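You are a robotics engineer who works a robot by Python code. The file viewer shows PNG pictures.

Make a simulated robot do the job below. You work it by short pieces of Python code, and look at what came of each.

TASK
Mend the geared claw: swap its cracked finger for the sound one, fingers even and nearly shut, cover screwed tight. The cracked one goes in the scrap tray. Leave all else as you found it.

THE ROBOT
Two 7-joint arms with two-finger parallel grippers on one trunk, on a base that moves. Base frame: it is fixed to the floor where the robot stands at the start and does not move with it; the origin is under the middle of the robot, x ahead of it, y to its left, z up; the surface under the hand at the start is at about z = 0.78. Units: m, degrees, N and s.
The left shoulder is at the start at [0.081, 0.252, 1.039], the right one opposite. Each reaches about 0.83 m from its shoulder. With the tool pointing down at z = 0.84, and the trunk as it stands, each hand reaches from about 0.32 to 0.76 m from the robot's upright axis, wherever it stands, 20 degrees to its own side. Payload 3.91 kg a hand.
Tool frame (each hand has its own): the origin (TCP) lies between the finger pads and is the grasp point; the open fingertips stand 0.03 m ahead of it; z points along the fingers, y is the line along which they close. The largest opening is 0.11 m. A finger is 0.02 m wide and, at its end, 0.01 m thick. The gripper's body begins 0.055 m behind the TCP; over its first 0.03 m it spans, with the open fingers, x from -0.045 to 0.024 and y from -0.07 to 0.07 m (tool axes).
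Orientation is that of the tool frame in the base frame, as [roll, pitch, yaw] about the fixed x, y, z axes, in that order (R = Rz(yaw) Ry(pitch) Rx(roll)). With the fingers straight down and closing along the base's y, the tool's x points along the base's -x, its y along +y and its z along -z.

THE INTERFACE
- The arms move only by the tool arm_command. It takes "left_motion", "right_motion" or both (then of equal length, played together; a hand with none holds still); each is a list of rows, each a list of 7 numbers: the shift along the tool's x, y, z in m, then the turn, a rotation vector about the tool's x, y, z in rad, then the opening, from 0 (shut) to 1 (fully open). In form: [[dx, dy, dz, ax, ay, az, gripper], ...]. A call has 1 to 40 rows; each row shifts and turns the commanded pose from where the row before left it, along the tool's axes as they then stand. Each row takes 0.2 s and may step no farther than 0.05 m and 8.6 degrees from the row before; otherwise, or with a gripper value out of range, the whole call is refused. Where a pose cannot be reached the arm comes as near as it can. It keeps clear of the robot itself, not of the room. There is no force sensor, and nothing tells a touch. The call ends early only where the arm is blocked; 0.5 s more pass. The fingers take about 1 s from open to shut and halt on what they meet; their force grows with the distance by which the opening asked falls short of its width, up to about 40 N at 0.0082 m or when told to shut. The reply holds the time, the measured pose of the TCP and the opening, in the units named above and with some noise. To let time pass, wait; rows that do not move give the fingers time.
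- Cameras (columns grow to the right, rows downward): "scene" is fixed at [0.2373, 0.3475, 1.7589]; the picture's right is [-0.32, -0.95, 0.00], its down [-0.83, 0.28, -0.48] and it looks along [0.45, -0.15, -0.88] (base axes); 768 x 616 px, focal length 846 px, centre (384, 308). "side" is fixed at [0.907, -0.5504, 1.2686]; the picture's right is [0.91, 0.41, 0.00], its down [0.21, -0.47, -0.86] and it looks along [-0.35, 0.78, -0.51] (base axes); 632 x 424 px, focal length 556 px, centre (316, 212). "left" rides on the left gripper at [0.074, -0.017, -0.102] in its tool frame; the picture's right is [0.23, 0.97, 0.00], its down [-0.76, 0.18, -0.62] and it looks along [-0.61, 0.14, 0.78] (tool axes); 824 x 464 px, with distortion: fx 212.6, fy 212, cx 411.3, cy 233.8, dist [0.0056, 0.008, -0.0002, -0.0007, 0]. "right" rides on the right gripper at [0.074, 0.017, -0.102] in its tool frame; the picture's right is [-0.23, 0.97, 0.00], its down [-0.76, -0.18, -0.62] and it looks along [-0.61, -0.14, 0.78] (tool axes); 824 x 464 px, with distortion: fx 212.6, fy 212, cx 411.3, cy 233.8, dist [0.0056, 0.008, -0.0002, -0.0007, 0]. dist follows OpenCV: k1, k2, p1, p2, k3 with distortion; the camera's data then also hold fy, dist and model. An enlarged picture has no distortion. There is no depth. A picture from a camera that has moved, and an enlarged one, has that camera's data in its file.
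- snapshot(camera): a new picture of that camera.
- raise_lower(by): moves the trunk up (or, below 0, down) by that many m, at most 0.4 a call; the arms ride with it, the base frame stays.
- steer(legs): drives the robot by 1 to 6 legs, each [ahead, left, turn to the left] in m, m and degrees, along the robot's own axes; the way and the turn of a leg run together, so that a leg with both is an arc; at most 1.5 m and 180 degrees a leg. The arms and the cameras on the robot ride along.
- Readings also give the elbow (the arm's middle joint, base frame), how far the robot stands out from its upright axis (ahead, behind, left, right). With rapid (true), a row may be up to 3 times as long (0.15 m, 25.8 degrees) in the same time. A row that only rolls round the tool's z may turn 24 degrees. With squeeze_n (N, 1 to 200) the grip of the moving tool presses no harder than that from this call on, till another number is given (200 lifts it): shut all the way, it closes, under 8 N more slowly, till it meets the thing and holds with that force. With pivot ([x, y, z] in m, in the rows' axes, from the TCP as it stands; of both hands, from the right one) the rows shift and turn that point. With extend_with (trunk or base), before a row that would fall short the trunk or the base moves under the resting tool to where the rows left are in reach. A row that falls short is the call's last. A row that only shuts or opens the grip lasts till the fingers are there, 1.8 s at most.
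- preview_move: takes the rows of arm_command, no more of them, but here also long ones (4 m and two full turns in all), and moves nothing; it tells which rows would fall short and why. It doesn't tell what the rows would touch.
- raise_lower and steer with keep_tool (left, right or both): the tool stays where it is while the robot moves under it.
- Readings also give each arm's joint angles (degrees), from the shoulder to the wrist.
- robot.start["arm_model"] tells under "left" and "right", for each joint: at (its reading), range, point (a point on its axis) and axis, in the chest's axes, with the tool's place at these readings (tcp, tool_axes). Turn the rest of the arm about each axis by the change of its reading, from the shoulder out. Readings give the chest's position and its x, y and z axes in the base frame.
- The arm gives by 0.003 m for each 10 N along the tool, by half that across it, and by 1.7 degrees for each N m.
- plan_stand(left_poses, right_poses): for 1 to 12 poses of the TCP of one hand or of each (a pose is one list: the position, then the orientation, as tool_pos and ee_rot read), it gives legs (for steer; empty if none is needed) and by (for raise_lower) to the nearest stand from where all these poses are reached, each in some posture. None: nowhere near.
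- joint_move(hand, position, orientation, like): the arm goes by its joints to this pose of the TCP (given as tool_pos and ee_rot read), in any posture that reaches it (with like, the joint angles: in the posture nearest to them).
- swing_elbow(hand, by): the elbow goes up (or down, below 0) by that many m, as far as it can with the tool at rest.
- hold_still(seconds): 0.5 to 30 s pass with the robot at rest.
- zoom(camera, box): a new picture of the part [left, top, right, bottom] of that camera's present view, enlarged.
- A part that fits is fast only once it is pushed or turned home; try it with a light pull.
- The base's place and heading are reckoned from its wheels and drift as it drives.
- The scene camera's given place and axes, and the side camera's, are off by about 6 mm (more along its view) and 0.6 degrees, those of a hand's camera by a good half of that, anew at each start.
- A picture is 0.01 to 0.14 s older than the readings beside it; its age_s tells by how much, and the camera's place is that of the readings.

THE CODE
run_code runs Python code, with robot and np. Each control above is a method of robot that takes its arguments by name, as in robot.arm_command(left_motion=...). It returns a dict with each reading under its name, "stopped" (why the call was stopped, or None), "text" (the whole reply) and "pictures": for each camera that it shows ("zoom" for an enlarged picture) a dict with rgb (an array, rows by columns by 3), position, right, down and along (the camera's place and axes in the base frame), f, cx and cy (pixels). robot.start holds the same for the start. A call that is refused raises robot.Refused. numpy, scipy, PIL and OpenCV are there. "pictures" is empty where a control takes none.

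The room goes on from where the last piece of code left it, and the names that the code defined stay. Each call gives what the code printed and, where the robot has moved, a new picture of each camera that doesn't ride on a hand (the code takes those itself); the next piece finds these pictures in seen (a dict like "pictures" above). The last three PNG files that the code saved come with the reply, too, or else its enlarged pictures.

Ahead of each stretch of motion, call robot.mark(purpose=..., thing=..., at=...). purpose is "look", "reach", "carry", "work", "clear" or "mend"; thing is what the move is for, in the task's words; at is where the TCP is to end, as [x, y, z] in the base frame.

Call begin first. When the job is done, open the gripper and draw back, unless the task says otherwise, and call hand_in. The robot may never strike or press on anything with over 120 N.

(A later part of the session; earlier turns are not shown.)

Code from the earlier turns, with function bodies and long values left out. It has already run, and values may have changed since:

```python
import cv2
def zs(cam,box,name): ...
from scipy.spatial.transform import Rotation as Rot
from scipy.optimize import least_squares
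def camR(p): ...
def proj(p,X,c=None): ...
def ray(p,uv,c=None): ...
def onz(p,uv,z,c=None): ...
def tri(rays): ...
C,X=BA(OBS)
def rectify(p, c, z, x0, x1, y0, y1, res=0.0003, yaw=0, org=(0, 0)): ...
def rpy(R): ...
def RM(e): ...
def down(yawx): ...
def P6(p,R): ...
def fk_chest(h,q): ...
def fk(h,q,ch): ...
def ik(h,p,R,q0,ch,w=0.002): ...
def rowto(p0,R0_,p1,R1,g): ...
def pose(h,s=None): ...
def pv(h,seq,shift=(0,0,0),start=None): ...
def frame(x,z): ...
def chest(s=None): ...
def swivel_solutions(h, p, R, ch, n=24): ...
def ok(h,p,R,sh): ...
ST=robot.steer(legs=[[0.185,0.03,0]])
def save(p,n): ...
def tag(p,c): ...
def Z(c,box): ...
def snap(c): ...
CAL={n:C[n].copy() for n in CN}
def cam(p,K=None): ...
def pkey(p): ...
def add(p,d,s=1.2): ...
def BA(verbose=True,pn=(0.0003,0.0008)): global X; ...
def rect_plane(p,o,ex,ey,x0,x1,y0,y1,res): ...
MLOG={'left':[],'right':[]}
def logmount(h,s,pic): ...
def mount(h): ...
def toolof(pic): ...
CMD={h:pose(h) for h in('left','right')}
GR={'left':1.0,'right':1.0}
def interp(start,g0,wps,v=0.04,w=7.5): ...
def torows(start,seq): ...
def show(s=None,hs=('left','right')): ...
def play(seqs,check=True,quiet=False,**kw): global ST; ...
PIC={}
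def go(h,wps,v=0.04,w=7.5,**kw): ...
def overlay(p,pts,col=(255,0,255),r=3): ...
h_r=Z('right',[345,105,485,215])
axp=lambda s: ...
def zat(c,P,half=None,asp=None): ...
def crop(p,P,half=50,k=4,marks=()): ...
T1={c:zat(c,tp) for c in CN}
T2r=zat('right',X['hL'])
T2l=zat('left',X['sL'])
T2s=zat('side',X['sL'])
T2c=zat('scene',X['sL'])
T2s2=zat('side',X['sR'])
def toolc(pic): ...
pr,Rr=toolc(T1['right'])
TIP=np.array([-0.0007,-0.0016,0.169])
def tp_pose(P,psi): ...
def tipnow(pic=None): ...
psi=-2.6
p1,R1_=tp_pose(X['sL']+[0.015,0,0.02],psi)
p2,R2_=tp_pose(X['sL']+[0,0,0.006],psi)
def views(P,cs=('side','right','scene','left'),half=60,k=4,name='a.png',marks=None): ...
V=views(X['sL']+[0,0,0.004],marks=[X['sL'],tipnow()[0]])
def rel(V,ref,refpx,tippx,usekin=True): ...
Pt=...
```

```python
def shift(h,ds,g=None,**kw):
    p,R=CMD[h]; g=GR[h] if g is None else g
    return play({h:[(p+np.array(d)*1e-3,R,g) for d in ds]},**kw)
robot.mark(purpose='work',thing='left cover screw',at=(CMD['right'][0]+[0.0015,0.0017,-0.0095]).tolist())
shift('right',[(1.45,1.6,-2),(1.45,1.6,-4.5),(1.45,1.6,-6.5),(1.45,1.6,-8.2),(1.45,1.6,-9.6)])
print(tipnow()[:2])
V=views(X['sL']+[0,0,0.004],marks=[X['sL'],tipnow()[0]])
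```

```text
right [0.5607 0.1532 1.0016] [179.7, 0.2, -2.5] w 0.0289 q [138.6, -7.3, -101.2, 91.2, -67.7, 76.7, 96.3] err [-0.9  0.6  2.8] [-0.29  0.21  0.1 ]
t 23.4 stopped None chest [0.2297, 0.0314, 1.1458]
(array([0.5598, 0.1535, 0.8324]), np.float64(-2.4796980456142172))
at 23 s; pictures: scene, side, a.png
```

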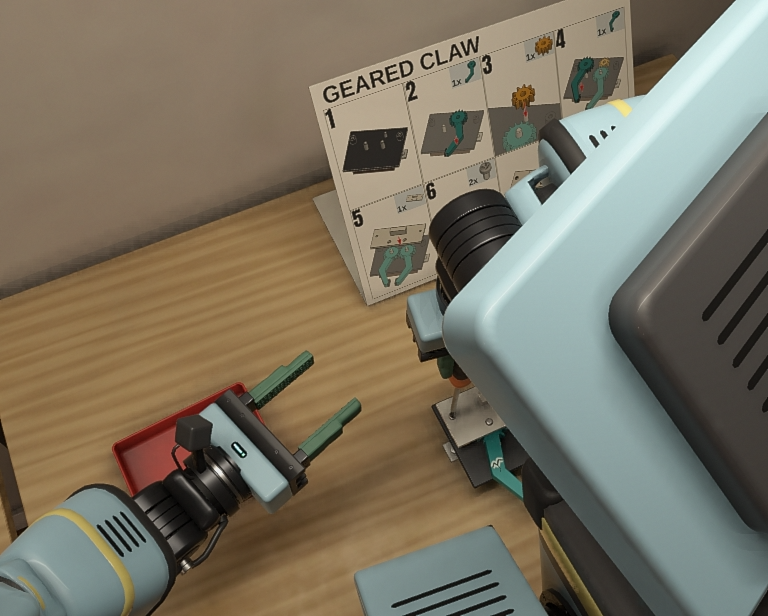

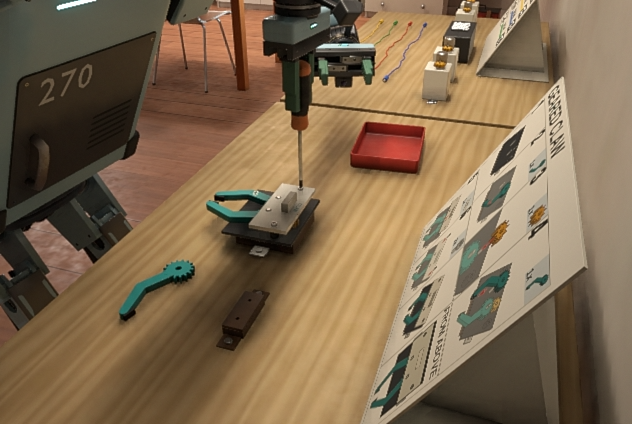

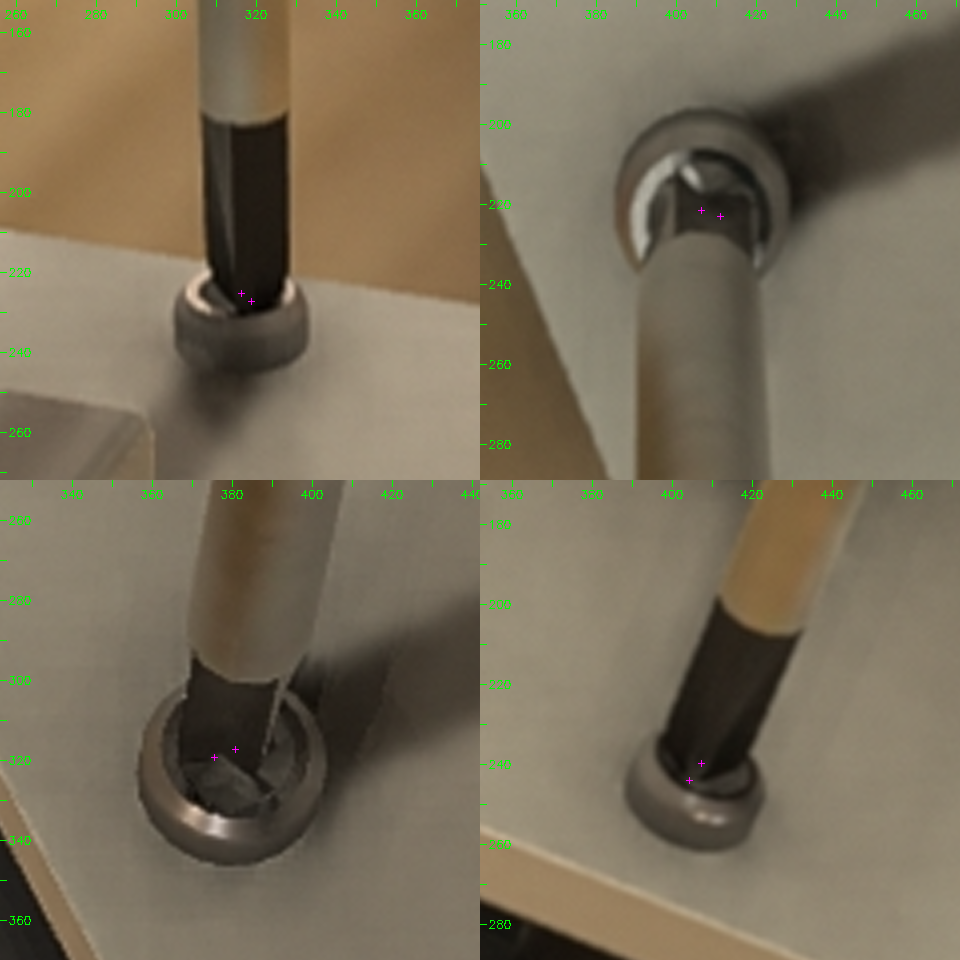

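```python
def roll(degs,pre=(),post=(),quiet=True):
    """pre/post: axial shifts in mm (+ = down the shaft); degs: + = clockwise from above"""
    global ST
    rows=[[0,0,d*1e-3,0,0,0,0] for d in pre]+[[0,0,0,0,0,float(np.radians(a)),0] for a in degs]+[[0,0,d*1e-3,0,0,0,0] for d in post]
    t=robot.preview_move(right_motion=rows)['text']
    if 'short' in t: print('NOT RUN',t); return False
    ST=robot.arm_command(right_motion=rows,pivot=TIP.tolist())
    p,R=CMD['right']; P=p+R@TIP
    for r_ in rows: P=P+R@np.array(r_[:3]); R=R@Rot.from_rotvec(r_[3:6]).as_matrix()
    CMD['right']=(P-R@TIP,R)
    if ST['stopped']: print(ST['text'])
    PIC['right']=snap('right'); logmount('right',ST,PIC['right']); show(hs=('right',))
    print('tip kin',tipnow()[0],round(tipnow()[1],1),'cmd',P)
    return True
def prof(total,mx=22):
    n=int(np.ceil(abs(total)/mx+1)); w=np.ones(n); w[0]=w[-1]=0.5; return list(total*w/w.sum())
roll(prof(-90,15),pre=[1.2,1.0])
V=views(X['sL']+[0,0,0.004],marks=[X['sL']])
```

```text
right [0.5604 0.1539 0.9994] [179.7, 0.2, 87.1] w 0.0289 q [130.7, -6.5, -94.0, 91.1, -76.4, 84.6, 9.5] err [-2.2 -0.9  2.8] [-0.21 -0.29 -0.3 ]
t 25.7 stopped None chest [0.2298, 0.0311, 1.1458]
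tip kin [0.5606 0.1524 0.8308] 87.1 cmd [0.561  0.1542 0.8276]
at 26 s; pictures: scene, side, a.png
```

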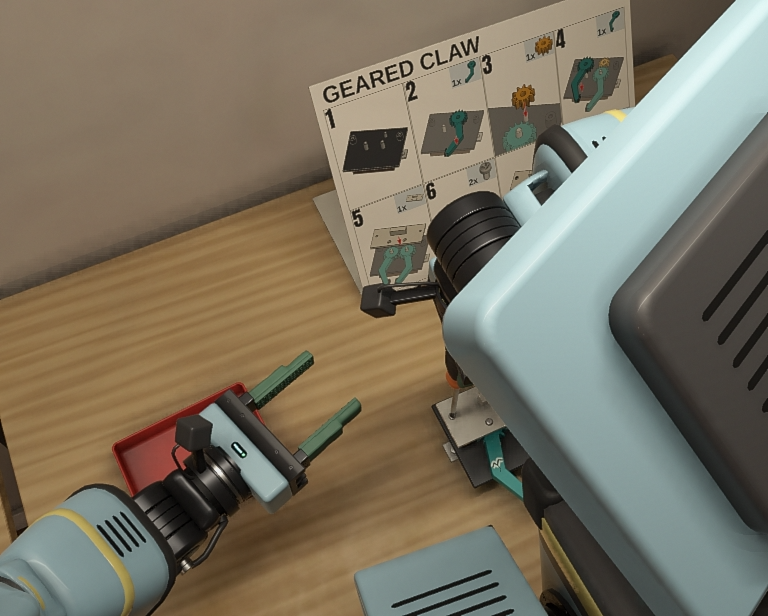

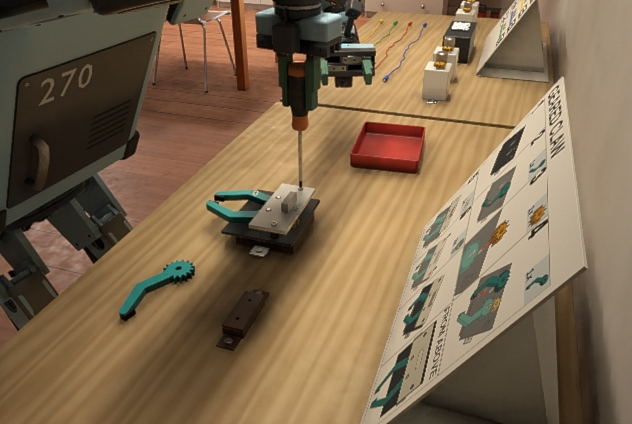

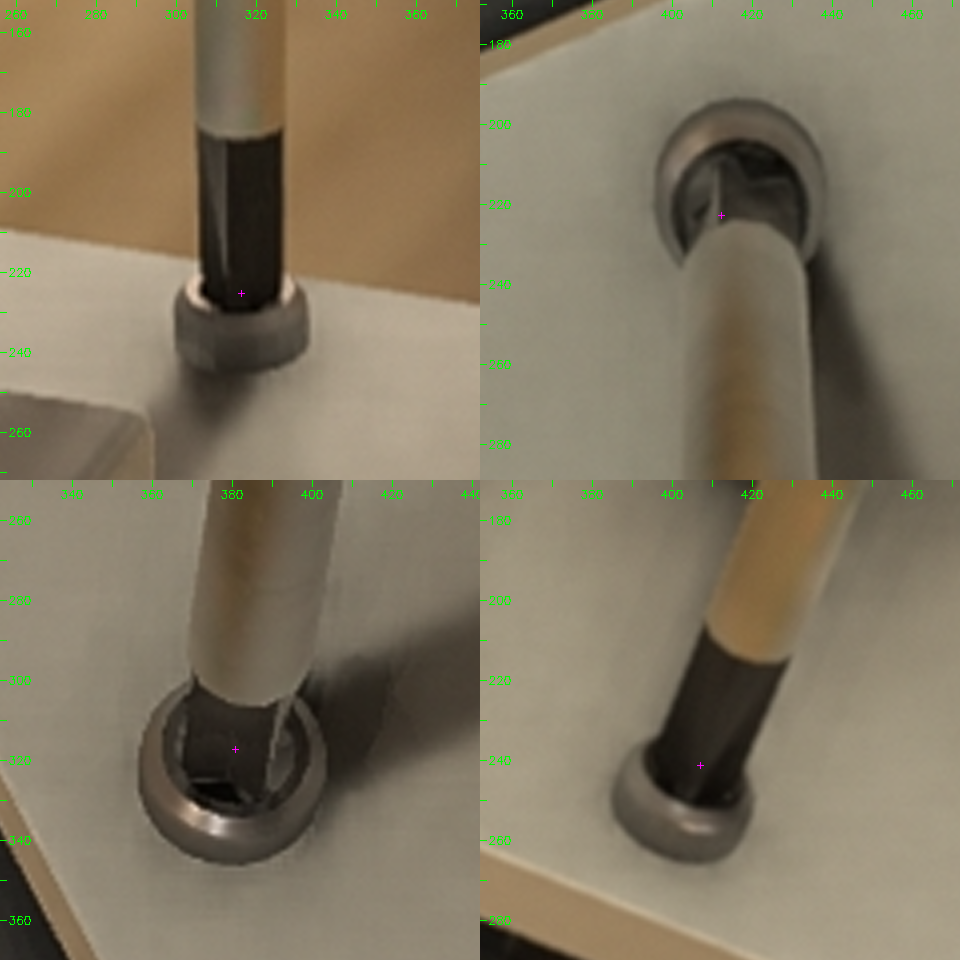

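```python
SV=[T2s,V['side']]
roll(prof(-174,22))
V=views(X['sL']+[0,0,0.004],marks=[X['sL']]); SV.append(V['side'])
save(np.hstack([crop(s,X['sL'],25,8,[X['sL']]) for s in SV]),'b.png')
```

```text
right [0.5594 0.155  1.0017] [179.8, 0.3, -98.6] w 0.0289 q [122.4, -6.1, -86.0, 91.7, -84.1, 92.9, -163.1] err [0.1 1.3 5.1] [0.33 0.15 0.  ]
t 27.9 stopped None chest [0.2297, 0.0314, 1.1457]
tip kin [0.5608 0.1527 0.8321] -98.6 cmd [0.561  0.1542 0.8276]
at 28 s; pictures: scene, side, a.png, b.png
```

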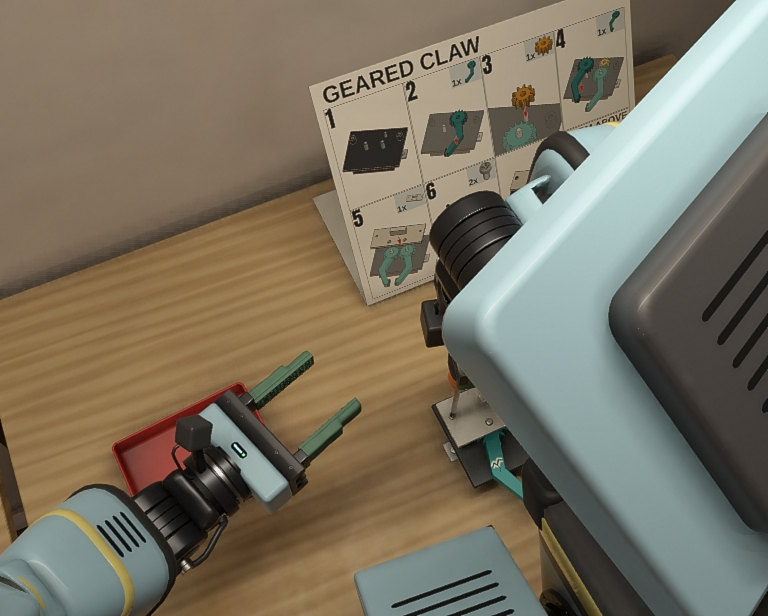

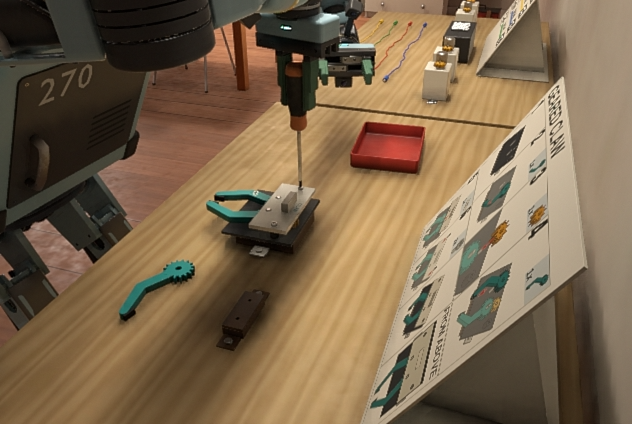

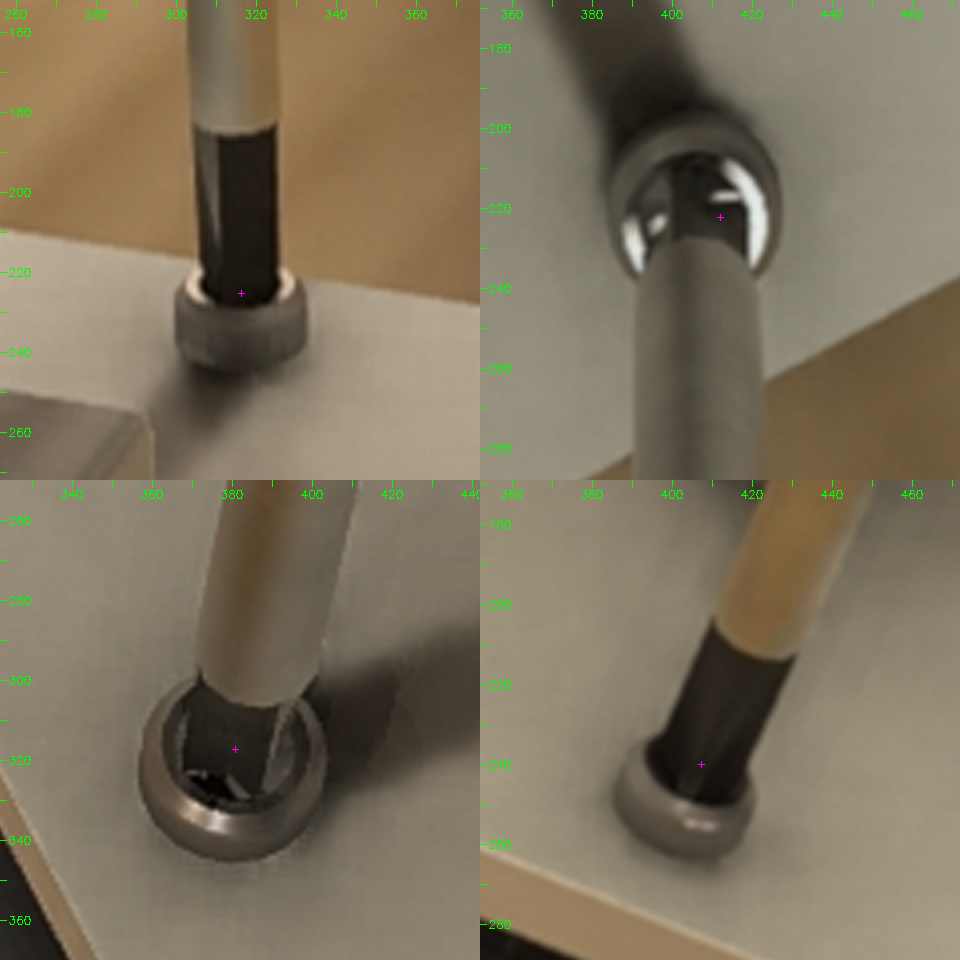

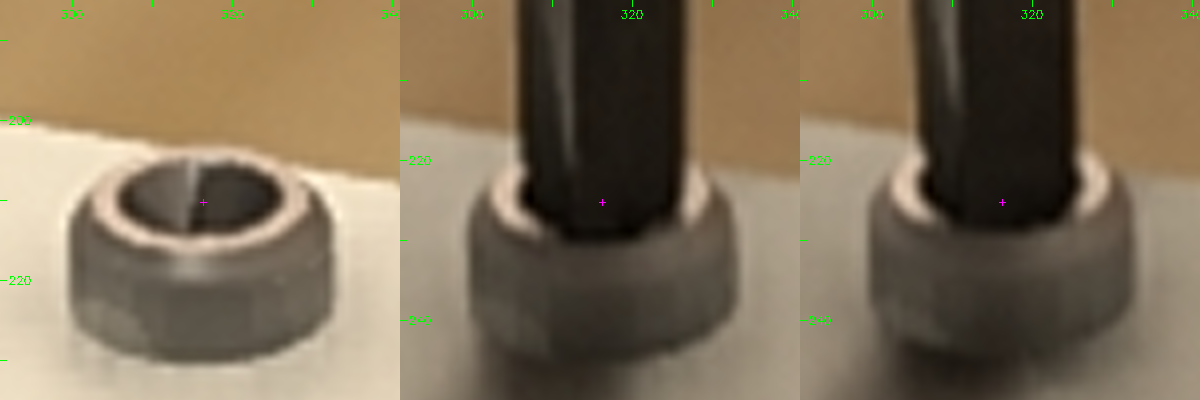

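```python
BOXR=[345,110,483,188]
def nrm(p,uv): return np.array([(uv[0]-p['cx'])/p['f'],(uv[1]-p['cy'])/p['f']])
print(nrm(T1['right'],(408,239)),nrm(V['right'],(406.5,227)))
def atn(p,n): return (n[0]*p['f']+p['cx'],n[1]*p['f']+p['cy'])
N0=nrm(T1['right'],(408,239))
def gripview(p,half=110,k=2):
    im=crop(p,np.array(atn(p,N0))+[0,half*0.6],half,k); 
    cv2.drawMarker(im,(half*k,int(half*0.4*k)),(255,0,255),cv2.MARKER_CROSS,9,1); return im
save(np.hstack([gripview(T1['right']),gripview(V['right'])]),'a.png')
save(Z('side',[250,30,350,200]),'b.png')
```

```text
[-0.002  -0.4127] [-0.0009 -0.4129]
at 28 s; pictures: a.png, b.png
```

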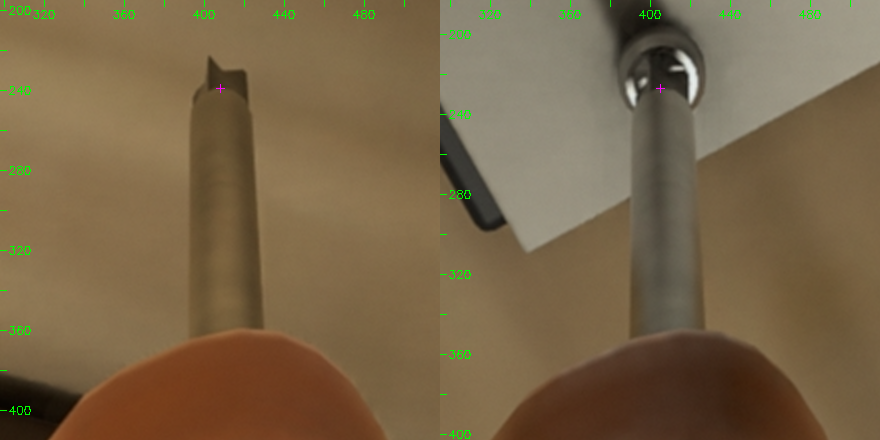

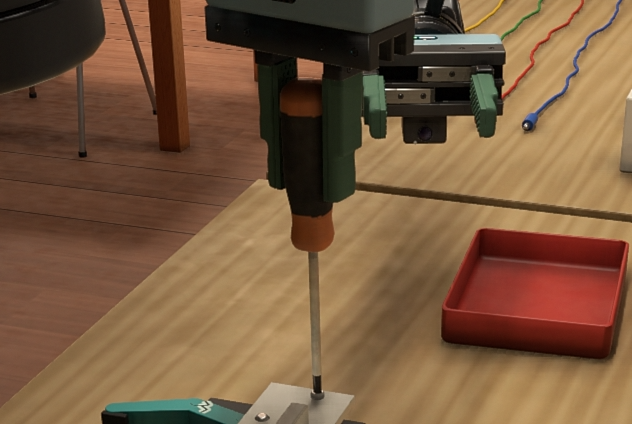

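```python
roll(prof(270,23.5),pre=[-3.5,-4.0,0])
V=views(X['sL']+[0,0,0.004],marks=[X['sL'],tipnow()[0]])
```

```text
right [0.5596 0.1534 1.0054] [180.0, -0.2, -8.7] w 0.0289 q [141.5, -7.5, -102.6, 91.6, -65.4, 74.8, 101.8] err [-1.8  0.9  1.3] [-0.03 -0.2  -0.1 ]
t 31.7 stopped None chest [0.2304, 0.0312, 1.1429]
tip kin [0.5599 0.1537 0.8352] -8.6 cmd [0.561  0.1542 0.8351]
at 32 s; pictures: scene, side, a.png
```

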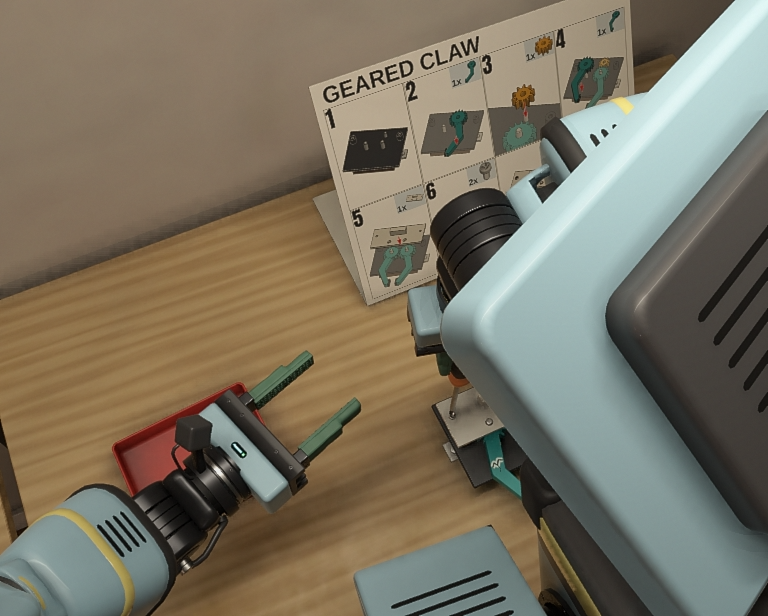

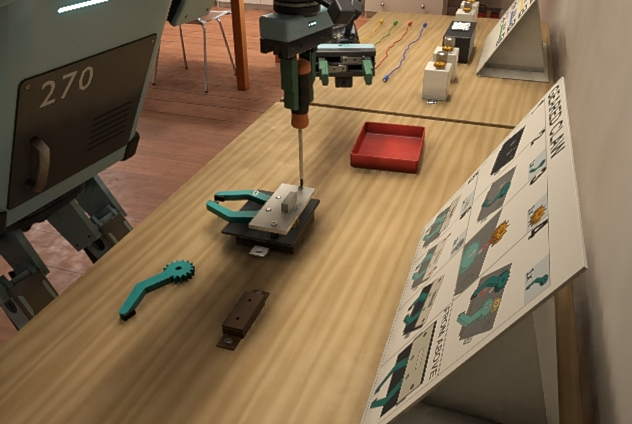

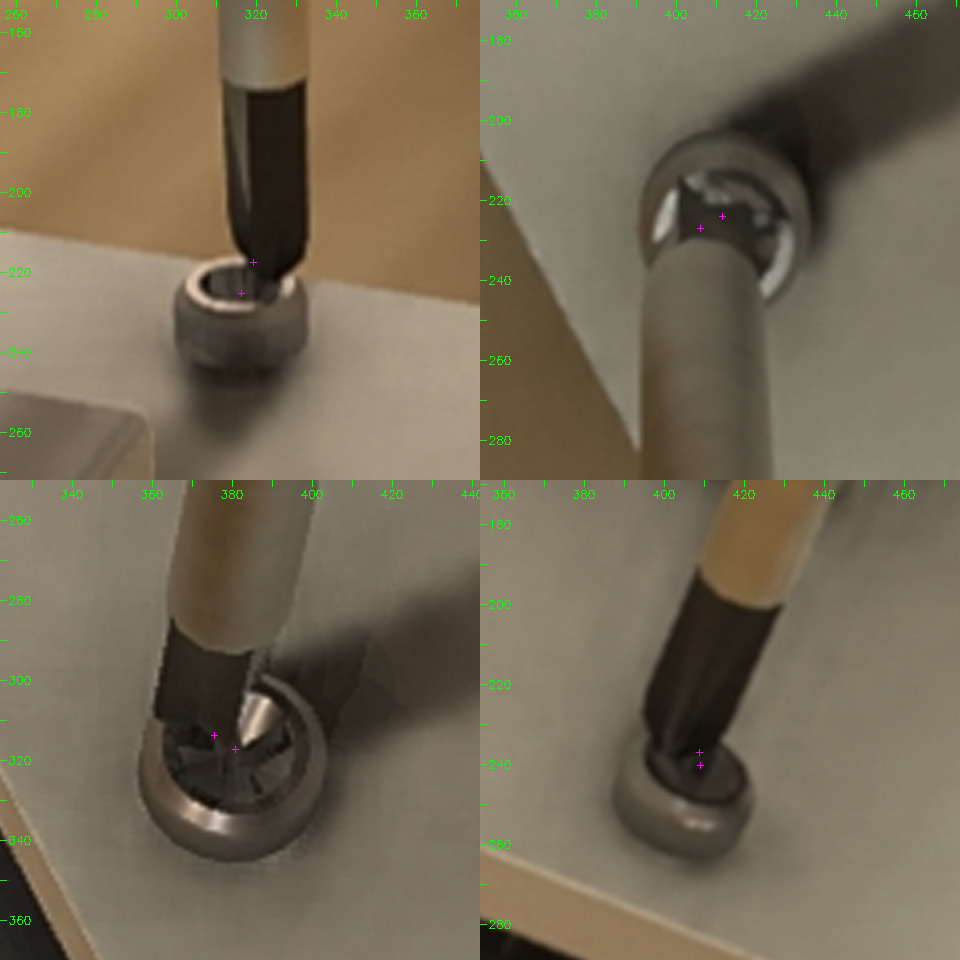

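```python
from scipy import ndimage as ndi
UP=np.array([0,0,1.])
def gray(p): return p['rgb'].astype(np.float32).mean(2)
def samp(g,u,v): return ndi.map_coordinates(g,[np.asarray(v,float),np.asarray(u,float)],order=1,mode='nearest')
def find_ring(p,Ptip,rng=0.005):
    """steel/black boundary of the driver: axis column and near edge, in a plane facing the camera"""
    c=cam(p)[1]; h=c-Ptip; h[2]=0; h/=np.linalg.norm(h); ex=np.cross(UP,h)
    res=0.0001; o=Ptip+UP*0.0157+h*0.003
    im=rect_plane(p,o,ex,UP,-0.009,0.009,-0.011,0.008,res).astype(np.float32).max(2)
    dk=np.clip((85-im)/35,0,1)   # dark measure
    best=None; n=int(rng/res)
    I=cv2.integral(dk)
    def box(r0,r1,c0,c1): return (I[r1,c1]-I[r0,c1]-I[r1,c0]+I[r0,c0])/((r1-r0)*(c1-c0))
    for cc in range(90-n,90+n):
        for rr in range(max(15,80-n),min(80+n,140)):
            s=box(rr,rr+40,cc-28,cc+28)-0.5*box(rr,rr+40,cc-38,cc-29)*0.6-0.5*box(rr,rr+40,cc+29,cc+38)*0.6+0.8*(box(rr,rr+8,cc-14,cc+14)-box(rr-8,rr,cc-14,cc+14))
            if best is None or s>best[0]: best=(s,cc,rr)
    s,cc,rr=best
    # refine column by the two outer edges
    pr_=im[rr+3:rr+35].mean(0); gr=np.gradient(ndi.gaussian_filter1d(pr_,1.5))
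    l0,l1=max(0,cc-38),cc-20; r0,r1=cc+20,min(179,cc+38)
    l=l0+np.argmin(gr[l0:l1]); r=r0+np.argmax(gr[r0:r1]); 
    if 50<r-l<64: cc=(l+r)/2
    Q=o+ex*(-0.009+cc*res)+UP*(0.008-rr*res)
    return proj(p,Q),h,s
def find_head(p,Ptop,rng=16):
    """lower outline of the screw head in the right camera"""
    g=ndi.gaussian_filter(gray(p),0.8); c=cam(p)[1]; h=c-Ptop; h[2]=0; h/=np.linalg.norm(h); ex=np.cross(UP,h)
    B=Ptop-UP*0.0042; th=np.radians(np.arange(-95,96,5)); D=np.cos(th)[:,None]*h+np.sin(th)[:,None]*ex
    a=proj(p,B+D*0.0048); b=proj(p,B+D*0.0042); u0=proj(p,B); best=None
    for du in np.arange(-rng,rng+.1,0.5):
        dv=np.arange(-rng,rng+.1,0.5)[:,None]
        A=samp(g,a[:,0]+du+0*dv,a[:,1]+dv);Bq=samp(g,b[:,0]+du+0*dv,b[:,1]+dv)
        s=np.clip((A-Bq)/(A+Bq+10),-0.12,0.12).mean(1); i=np.argmax(s)
        if best is None or s[i]>best[0]: best=(s[i],du,dv[i,0])
    return u0+best[1:],best[0],(a+b)/2+best[1:]
def measure(S,cs=('side',),name='a.png',V=None,extra=()):
    """S: screw top centre. returns tip - S"""
    V=V or {c:zat(c,S+UP*0.004) for c in tuple(cs)+('right',)+tuple(extra)}
    tk=tipnow(V['right'])[0]; M={}
    for c in cs: M[c]=find_ring(V[c],np.array([S[0],S[1],tk[2]-0.001]))
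    hu,hs,arc=find_head(V['right'],S)
    def f(d):
        r=[(proj(V[c],S+d+UP*0.0157+M[c][1]*0.003)-M[c][0]) for c in cs]
        r.append((proj(V['right'],tk-d-UP*0.0042)-hu)*np.array([1,0.6])); return np.concatenate(r)
    s=least_squares(f,np.zeros(3),x_scale=1e-3); d=s.x
    ims=[]
    for c in V:
        im=crop(V[c],S+UP*0.006,60,3,[S]); u,v=proj(V[c],S+UP*0.006); o=np.array([int(round(u))-60,int(round(v))-60])
        pts=[M[c][0]] if c in M else (arc[::2] if c=='right' else [])
        for q in pts: cv2.circle(im,tuple(int(round(t)) for t in (q-o)*3),1 if c=='right' else 3,(0,255,255),1)
        ims.append(im)
    save(np.hstack(ims),name)
    print('tip-screw mm',(d*1000).round(2),'res px',s.fun.round(1),'scores',[round(M[c][2],2) for c in cs],round(hs,3),'kin',((tk-S)*1000).round(1))
    return d,np.abs(s.fun).max(),V
SL=X['sL']+[0,0,0.0004]
d,e,V=measure(SL,('side','scene'))
d,e,V=measure(SL,('side',),'b.png',extra=('scene',))
```

```text
tip-screw mm [1.42 1.02 0.85] res px [-0.1 -1.1 -0.7  0.9 -0.9  2.1] scores [np.float64(1.52), np.float64(1.22)] 0.099 kin [0.3 1.1 1.5]
tip-screw mm [0.96 1.52 0.23] res px [-0.8 -0.2  0.4  0.8] scores [np.float64(1.51)] 0.099 kin [0.3 1.1 1.5]
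at 32 s; pictures: a.png, b.png
```

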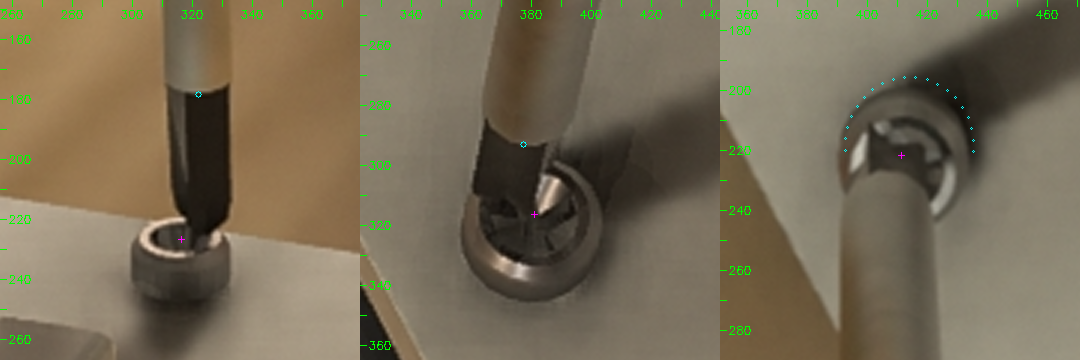

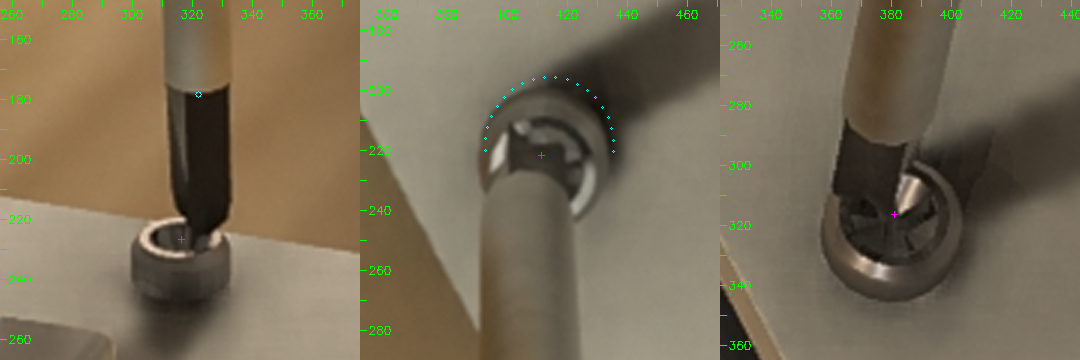

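```python
def find_head(p,Ptop,rng=16):
    g=ndi.gaussian_filter(gray(p),0.6); c=cam(p)[1]; h=c-Ptop; h[2]=0; h/=np.linalg.norm(h); ex=np.cross(UP,h)
    B=Ptop-UP*0.0042; th=np.radians(np.arange(-95,96,5)); D=np.cos(th)[:,None]*h+np.sin(th)[:,None]*ex
    a=np.vstack([proj(p,B+D*0.0047),proj(p,Ptop+D*0.0031)]); b=np.vstack([proj(p,B+D*0.0043),proj(p,Ptop+D*0.0027)]); u0=proj(p,B); best=None
    dv=np.arange(-rng,rng+.1,0.5)[:,None]
    for du in np.arange(-rng,rng+.1,0.5):
        A=samp(g,a[:,0]+du+0*dv,a[:,1]+dv);Bq=samp(g,b[:,0]+du+0*dv,b[:,1]+dv)
        s=np.clip((A-Bq)/(A+Bq+10),-0.03,0.15).mean(1); i=np.argmax(s)
        if best is None or s[i]>best[0]: best=(s[i],du,dv[i,0])
    return u0+best[1:],best[0],(a+b)/2+best[1:]
d,e,V=measure(SL,('side',),'a.png',V=V)
```

```text
tip-screw mm [0.96 1.52 0.23] res px [-0.8 -0.2  0.4  0.8] scores [np.float64(1.51)] 0.101 kin [0.3 1.1 1.5]
at 32 s; pictures: a.png
```

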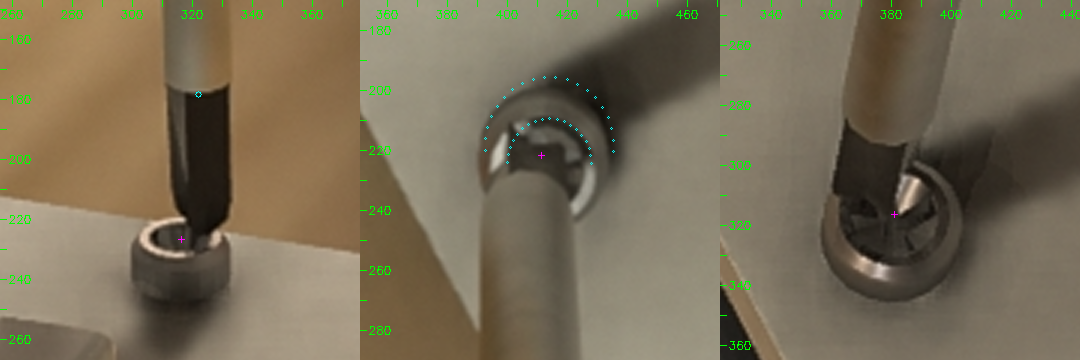

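```python
def roll(degs,pre=(),post=(),verbose=False):
    """pre/post: world shifts in mm (or a number: down); degs: + = clockwise from above"""
    global ST
    p,R=CMD['right']; P=p+R@TIP; rows=[]
    def sh(d):
        nonlocal P
        d=np.array([0,0,-d]) if np.isscalar(d) else np.array(d); d=d*1e-3; P=P+d; rows.append([float(v) for v in R.T@d]+[0,0,0,0])
    for d in pre: sh(d)
    for a in degs: rows.append([0,0,0,0,0,float(np.radians(a)),0]); R=R@Rot.from_rotvec([0,0,np.radians(a)]).as_matrix()
    for d in post: sh(d)
    t=robot.preview_move(right_motion=rows)['text']
    if 'short' in t: print('NOT RUN',t); return False
    ST=robot.arm_command(right_motion=rows,pivot=TIP.tolist())
    CMD['right']=(P-R@TIP,R)
    if ST['stopped']: print(ST['text'])
    PIC['right']=snap('right'); logmount('right',ST,PIC['right'])
    print('t',ST['time'],'tip kin',tipnow()[0],'psi',round(tipnow()[1],1),'cmd',P,'q',ST['right_joint angles'],'w',ST['right_gripper_width'],'chest z',ST['chest position'][2])
    return not ST['stopped']
def entry(d,press=2.0):
    d=np.array(d)*1000; h=d[2]
    return [(-d[0],-d[1],-max(0,h-1.0)*0.6),(0,0,-(h-max(0,h-1.0)*0.6)-1.2),2.0+press*0.3,press*0.7]
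roll(prof(-270,23.5),pre=entry(d))
SV=[T2s,zat('side',X['sL'])]
roll(prof(270,23.5),pre=[-4,-5,0])
SL=X['sL']+[0,0,0.0009]
d,e,V=measure(SL,('side',),extra=('scene',)); SV.append(V['side'])
save(np.hstack([crop(s,X['sL'],25,8,[X['sL']]) for s in SV]),'b.png')
```

```text
t 35.5 tip kin [0.5605 0.1547 0.8325] psi -98.5 cmd [0.56   0.1527 0.8296] q [124.5, -5.7, -86.2, 92.6, -82.9, 92.0, -162.6] w 0.0289 chest z 1.1389
t 39.2 tip kin [0.5597 0.1514 0.8406] psi -8.7 cmd [0.56   0.1527 0.8386] q [142.5, -7.2, -102.9, 91.8, -64.2, 74.6, 101.3] w 0.0289 chest z 1.1432
tip-screw mm [ 0.33 -1.52  4.7 ] res px [-1.1 -0.2  0.6  1. ] scores [np.float64(1.52)] 0.083 kin [ 0.2 -1.1  6.3]
at 39 s; pictures: scene, side, a.png, b.png
```

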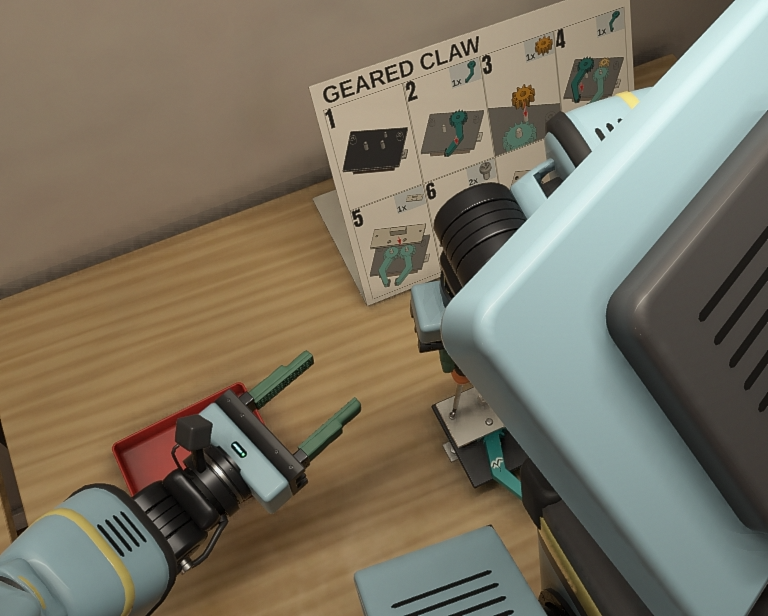

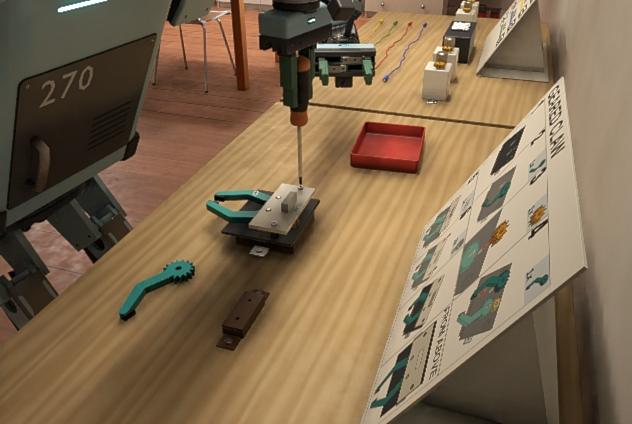

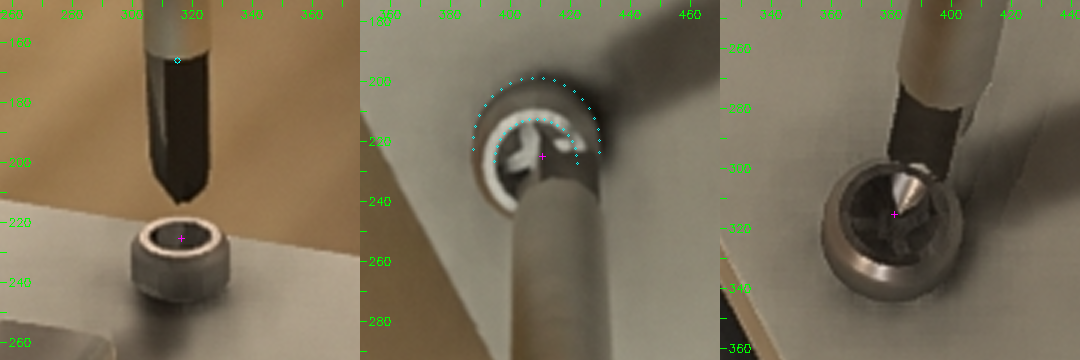

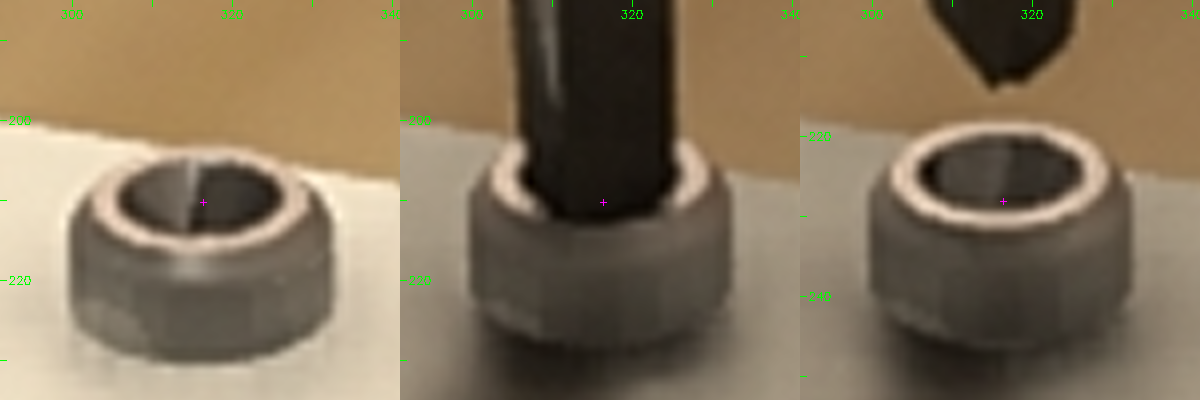

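```python
def rectv(p,S,x=0.008,z0=-0.008,z1=0.012,res=0.0001):
    c=cam(p)[1]; h=c-S; h[2]=0; h/=np.linalg.norm(h); ex=np.cross(UP,h)
    return rect_plane(p,S,ex,UP,-x,x,z0,z1,res)
TPL=rectv(V['side'],SL,0.005,-0.004,0.0022).astype(np.float32).mean(2)
def headz(p,S):
    im=rectv(p,S,0.008,-0.010,0.016).astype(np.float32).mean(2)
    m=cv2.matchTemplate(im,TPL,cv2.TM_CCOEFF_NORMED); _,s,_,(cc,rr)=cv2.minMaxLoc(m)
    return (0.016-rr*1e-4)-0.0022,(cc-30)*1e-4,s
print(headz(T2s,X['sL']),headz(V['side'],X['sL']),headz(T2s2,X['sR']))
def unscrew_stroke(name,S,d):
    ok_=roll(prof(-270,23.5),pre=entry(d))
    mid=zat('side',X[name]+UP*0.004)
    ok_=ok_ and roll(prof(270,23.5),pre=[-4,-5,0])
    z,lat,s=headz(zat('side',X[name]+UP*0.004),X[name]); print('head up mm',round(z*1000,2),'lat',round(lat*1000,2),'ncc',round(s,2))
    S=X[name]+UP*z
    d,e,V=measure(S,('side',)); 
    return S,d,V,mid,(ok_ and s>0.8 and e<3 and np.linalg.norm(d[:2])<0.004 and d[2]>0.001)
hist=[]
for i in range(2):
    z0=SL[2]; SL,d,V,mid,good=unscrew_stroke('sL',SL,d); hist+=[mid,V['side']]
    if not good or SL[2]-z0<0.0003: break
save(np.hstack([crop(s,X['sL']+UP*0.003,35,4,[X['sL']]) for s in hist]),'b.png')
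```

```text
(-1.3010426069826053e-18, 0.0, 0.849119246006012) (0.0009000000000000002, 0.0, 0.9999995231628418) (-0.0003000000000000012, 0.0, 0.6946938633918762)
t 43.0 tip kin [0.5608 0.1545 0.8338] psi -98.2 cmd [0.5597 0.1542 0.8287] q [123.3, -6.3, -86.6, 92.0, -83.7, 92.4, -163.0] w 0.0289 chest z 1.145
t 46.6 tip kin [0.5583 0.1539 0.84  ] psi -8.6 cmd [0.5597 0.1542 0.8377] q [143.4, -8.0, -103.9, 91.4, -63.2, 73.5, 100.9] w 0.0289 chest z 1.1439
head up mm 1.6 lat 0.0 ncc 0.97
tip-screw mm [-1.08  2.14  3.05] res px [-1.  -0.2  0.5  0.9] scores [np.float64(1.48)] 0.093 kin [-1.2  1.3  5. ]
t 50.4 tip kin [0.5583 0.1542 0.8363] psi -98.8 cmd [0.5608 0.152  0.8295] q [124.9, -6.0, -86.4, 91.8, -81.9, 92.3, -162.8] w 0.0289 chest z 1.1411
t 54.1 tip kin [0.5612 0.1521 0.8397] psi -8.7 cmd [0.5608 0.152  0.8385] q [145.2, -7.8, -105.3, 91.9, -61.4, 72.1, 100.1] w 0.0289 chest z 1.1442
head up mm 2.2 lat 0.0 ncc 0.85
tip-screw mm [ 0.72 -1.39  2.39] res px [-1.  -0.2  0.6  1. ] scores [np.float64(1.49)] 0.067 kin [ 1.7 -0.4  4.1]
at 54 s; pictures: scene, side, a.png, b.png
```

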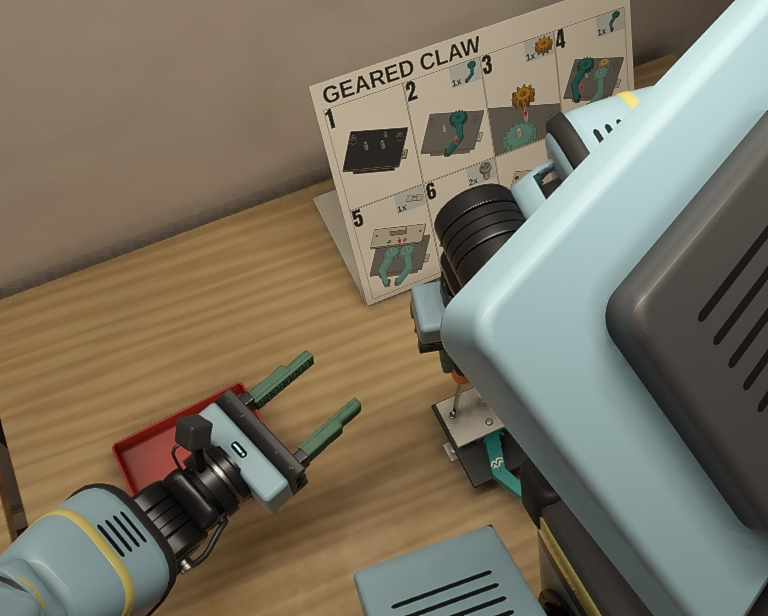

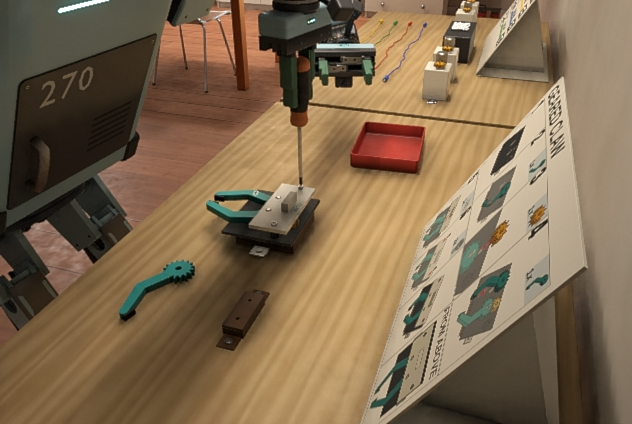

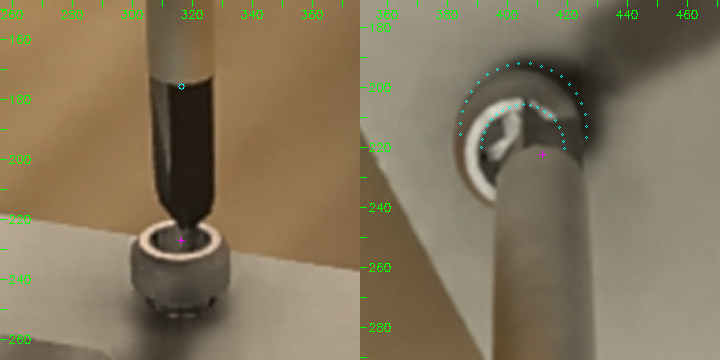

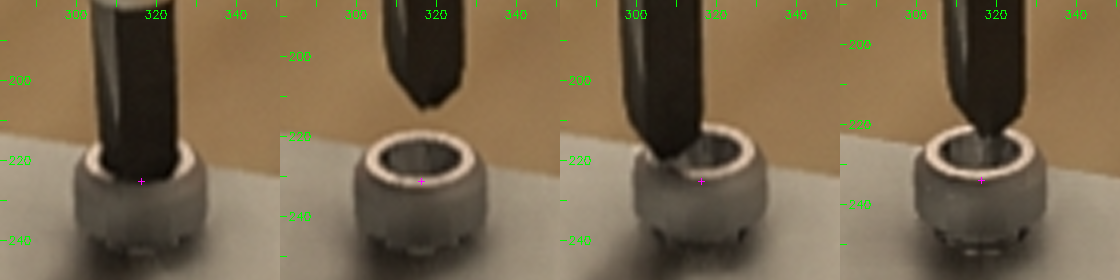

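```python
TIP0=TIP.copy(); TIP=np.array([0.0002,-0.0016,0.169])
def tipnow0(pic): p,R=toolof(pic); return p+R@TIP0
import inspect
_tipnow=tipnow
def measure(S,cs=('side',),name='a.png',V=None,extra=()):
    V=V or {c:zat(c,S+UP*0.004) for c in tuple(cs)+('right',)+tuple(extra)}
    tk=tipnow0(V['right']); M={}
    for c in cs: M[c]=find_ring(V[c],np.array([S[0],S[1],tk[2]-0.0015]))
    hu,hs,arc=find_head(V['right'],S)
    def f(d):
        r=[(proj(V[c],S+d+UP*0.0157+M[c][1]*0.003)-M[c][0]) for c in cs]
        r.append((proj(V['right'],tk-d-UP*0.0042)-hu)*np.array([1,0.6])); return np.concatenate(r)
    s=least_squares(f,np.zeros(3),x_scale=1e-3); d=s.x
    ims=[]
    for c in V:
        im=crop(V[c],S+UP*0.006,60,3,[S]); u,v=proj(V[c],S+UP*0.006); o=np.array([int(round(u))-60,int(round(v))-60])
        pts=[M[c][0]] if c in M else (arc[::2] if c=='right' else [])
        for q in pts: cv2.circle(im,tuple(int(round(t)) for t in (q-o)*3),1 if c=='right' else 3,(0,255,255),1)
        ims.append(im)
    save(np.hstack(ims),name)
    print('tip-screw mm',(d*1000).round(2),'res px',s.fun.round(1),'scores',[round(float(M[c][2]),2) for c in cs],round(float(hs),3),'kin',((tipnow(V['right'])[0]-S)*1000).round(1))
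    return d,np.abs(s.fun).max(),V
dd=d.copy(); dd[:2]*=0.75
roll(prof(-135,22),pre=entry(dd,3.0))
m1=zat('side',X['sL']+UP*0.004); m1b=zat('left',X['sL']+UP*0.004); m1c=zat('right',X['sL']+UP*0.004)
save(np.hstack([crop(s,X['sL']+UP*0.005,45,4,[X['sL']]) for s in (m1,m1b,m1c)]),'b.png')
```

```text
t 56.8 tip kin [0.5599 0.1519 0.8343] psi 126.6 cmd [0.5611 0.1529 0.8299] q [131.1, -6.5, -94.1, 91.2, -76.1, 84.3, -29.8] w 0.0289 chest z 1.146
at 57 s; pictures: scene, side, b.png
```

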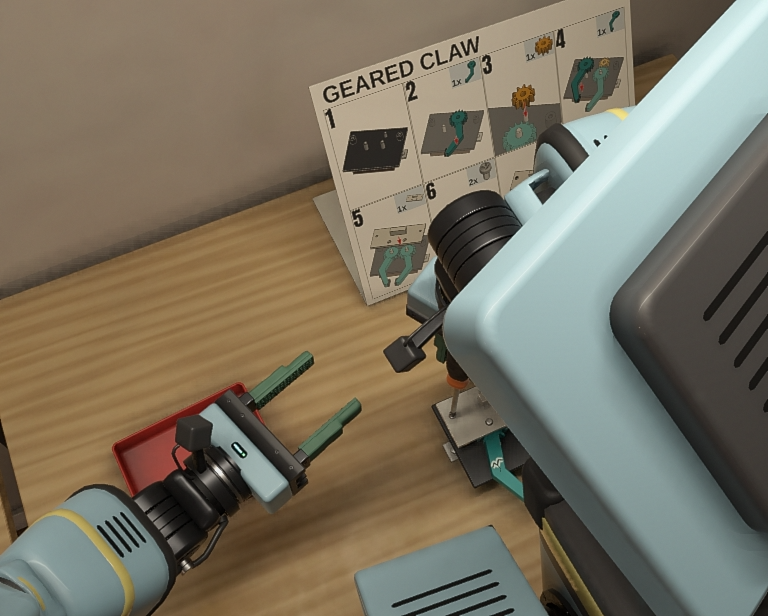

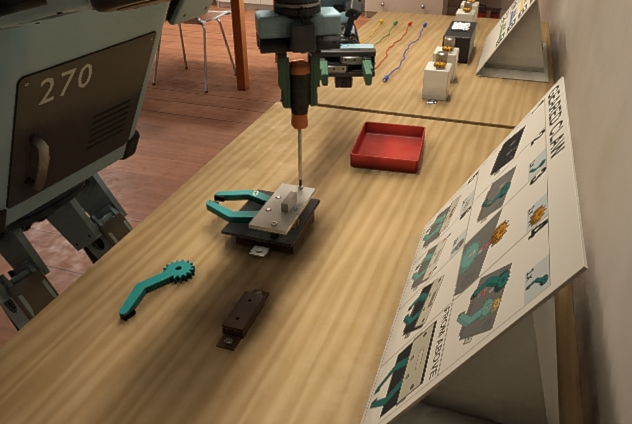

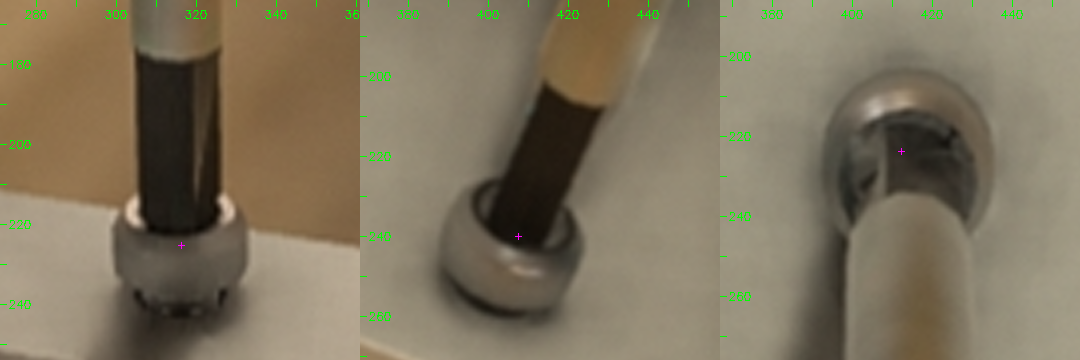

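```python
roll(prof(-135,22))
mid=zat('side',X['sL']+UP*0.004)
roll([],pre=[-5,-5.5])
m2=zat('side',X['sL']+UP*0.004); print(headz(m2,X['sL']))
save(np.hstack([crop(s,X['sL']+UP*0.005,45,4,[X['sL']]) for s in (mid,m2)]),'b.png')
```

```text
t 58.9 tip kin [0.56   0.1529 0.8335] psi -98.5 cmd [0.5611 0.1529 0.8299] q [126.0, -6.1, -87.4, 91.9, -81.4, 91.0, -163.1] w 0.0289 chest z 1.1386
t 59.7 tip kin [0.561  0.1521 0.8411] psi -98.5 cmd [0.5611 0.1529 0.8404] q [126.7, -6.0, -86.9, 91.8, -80.9, 91.9, -162.9] w 0.0289 chest z 1.1386
(0.002799999999999999, 0.0, 0.947870135307312)
at 60 s; pictures: scene, side, b.png
```

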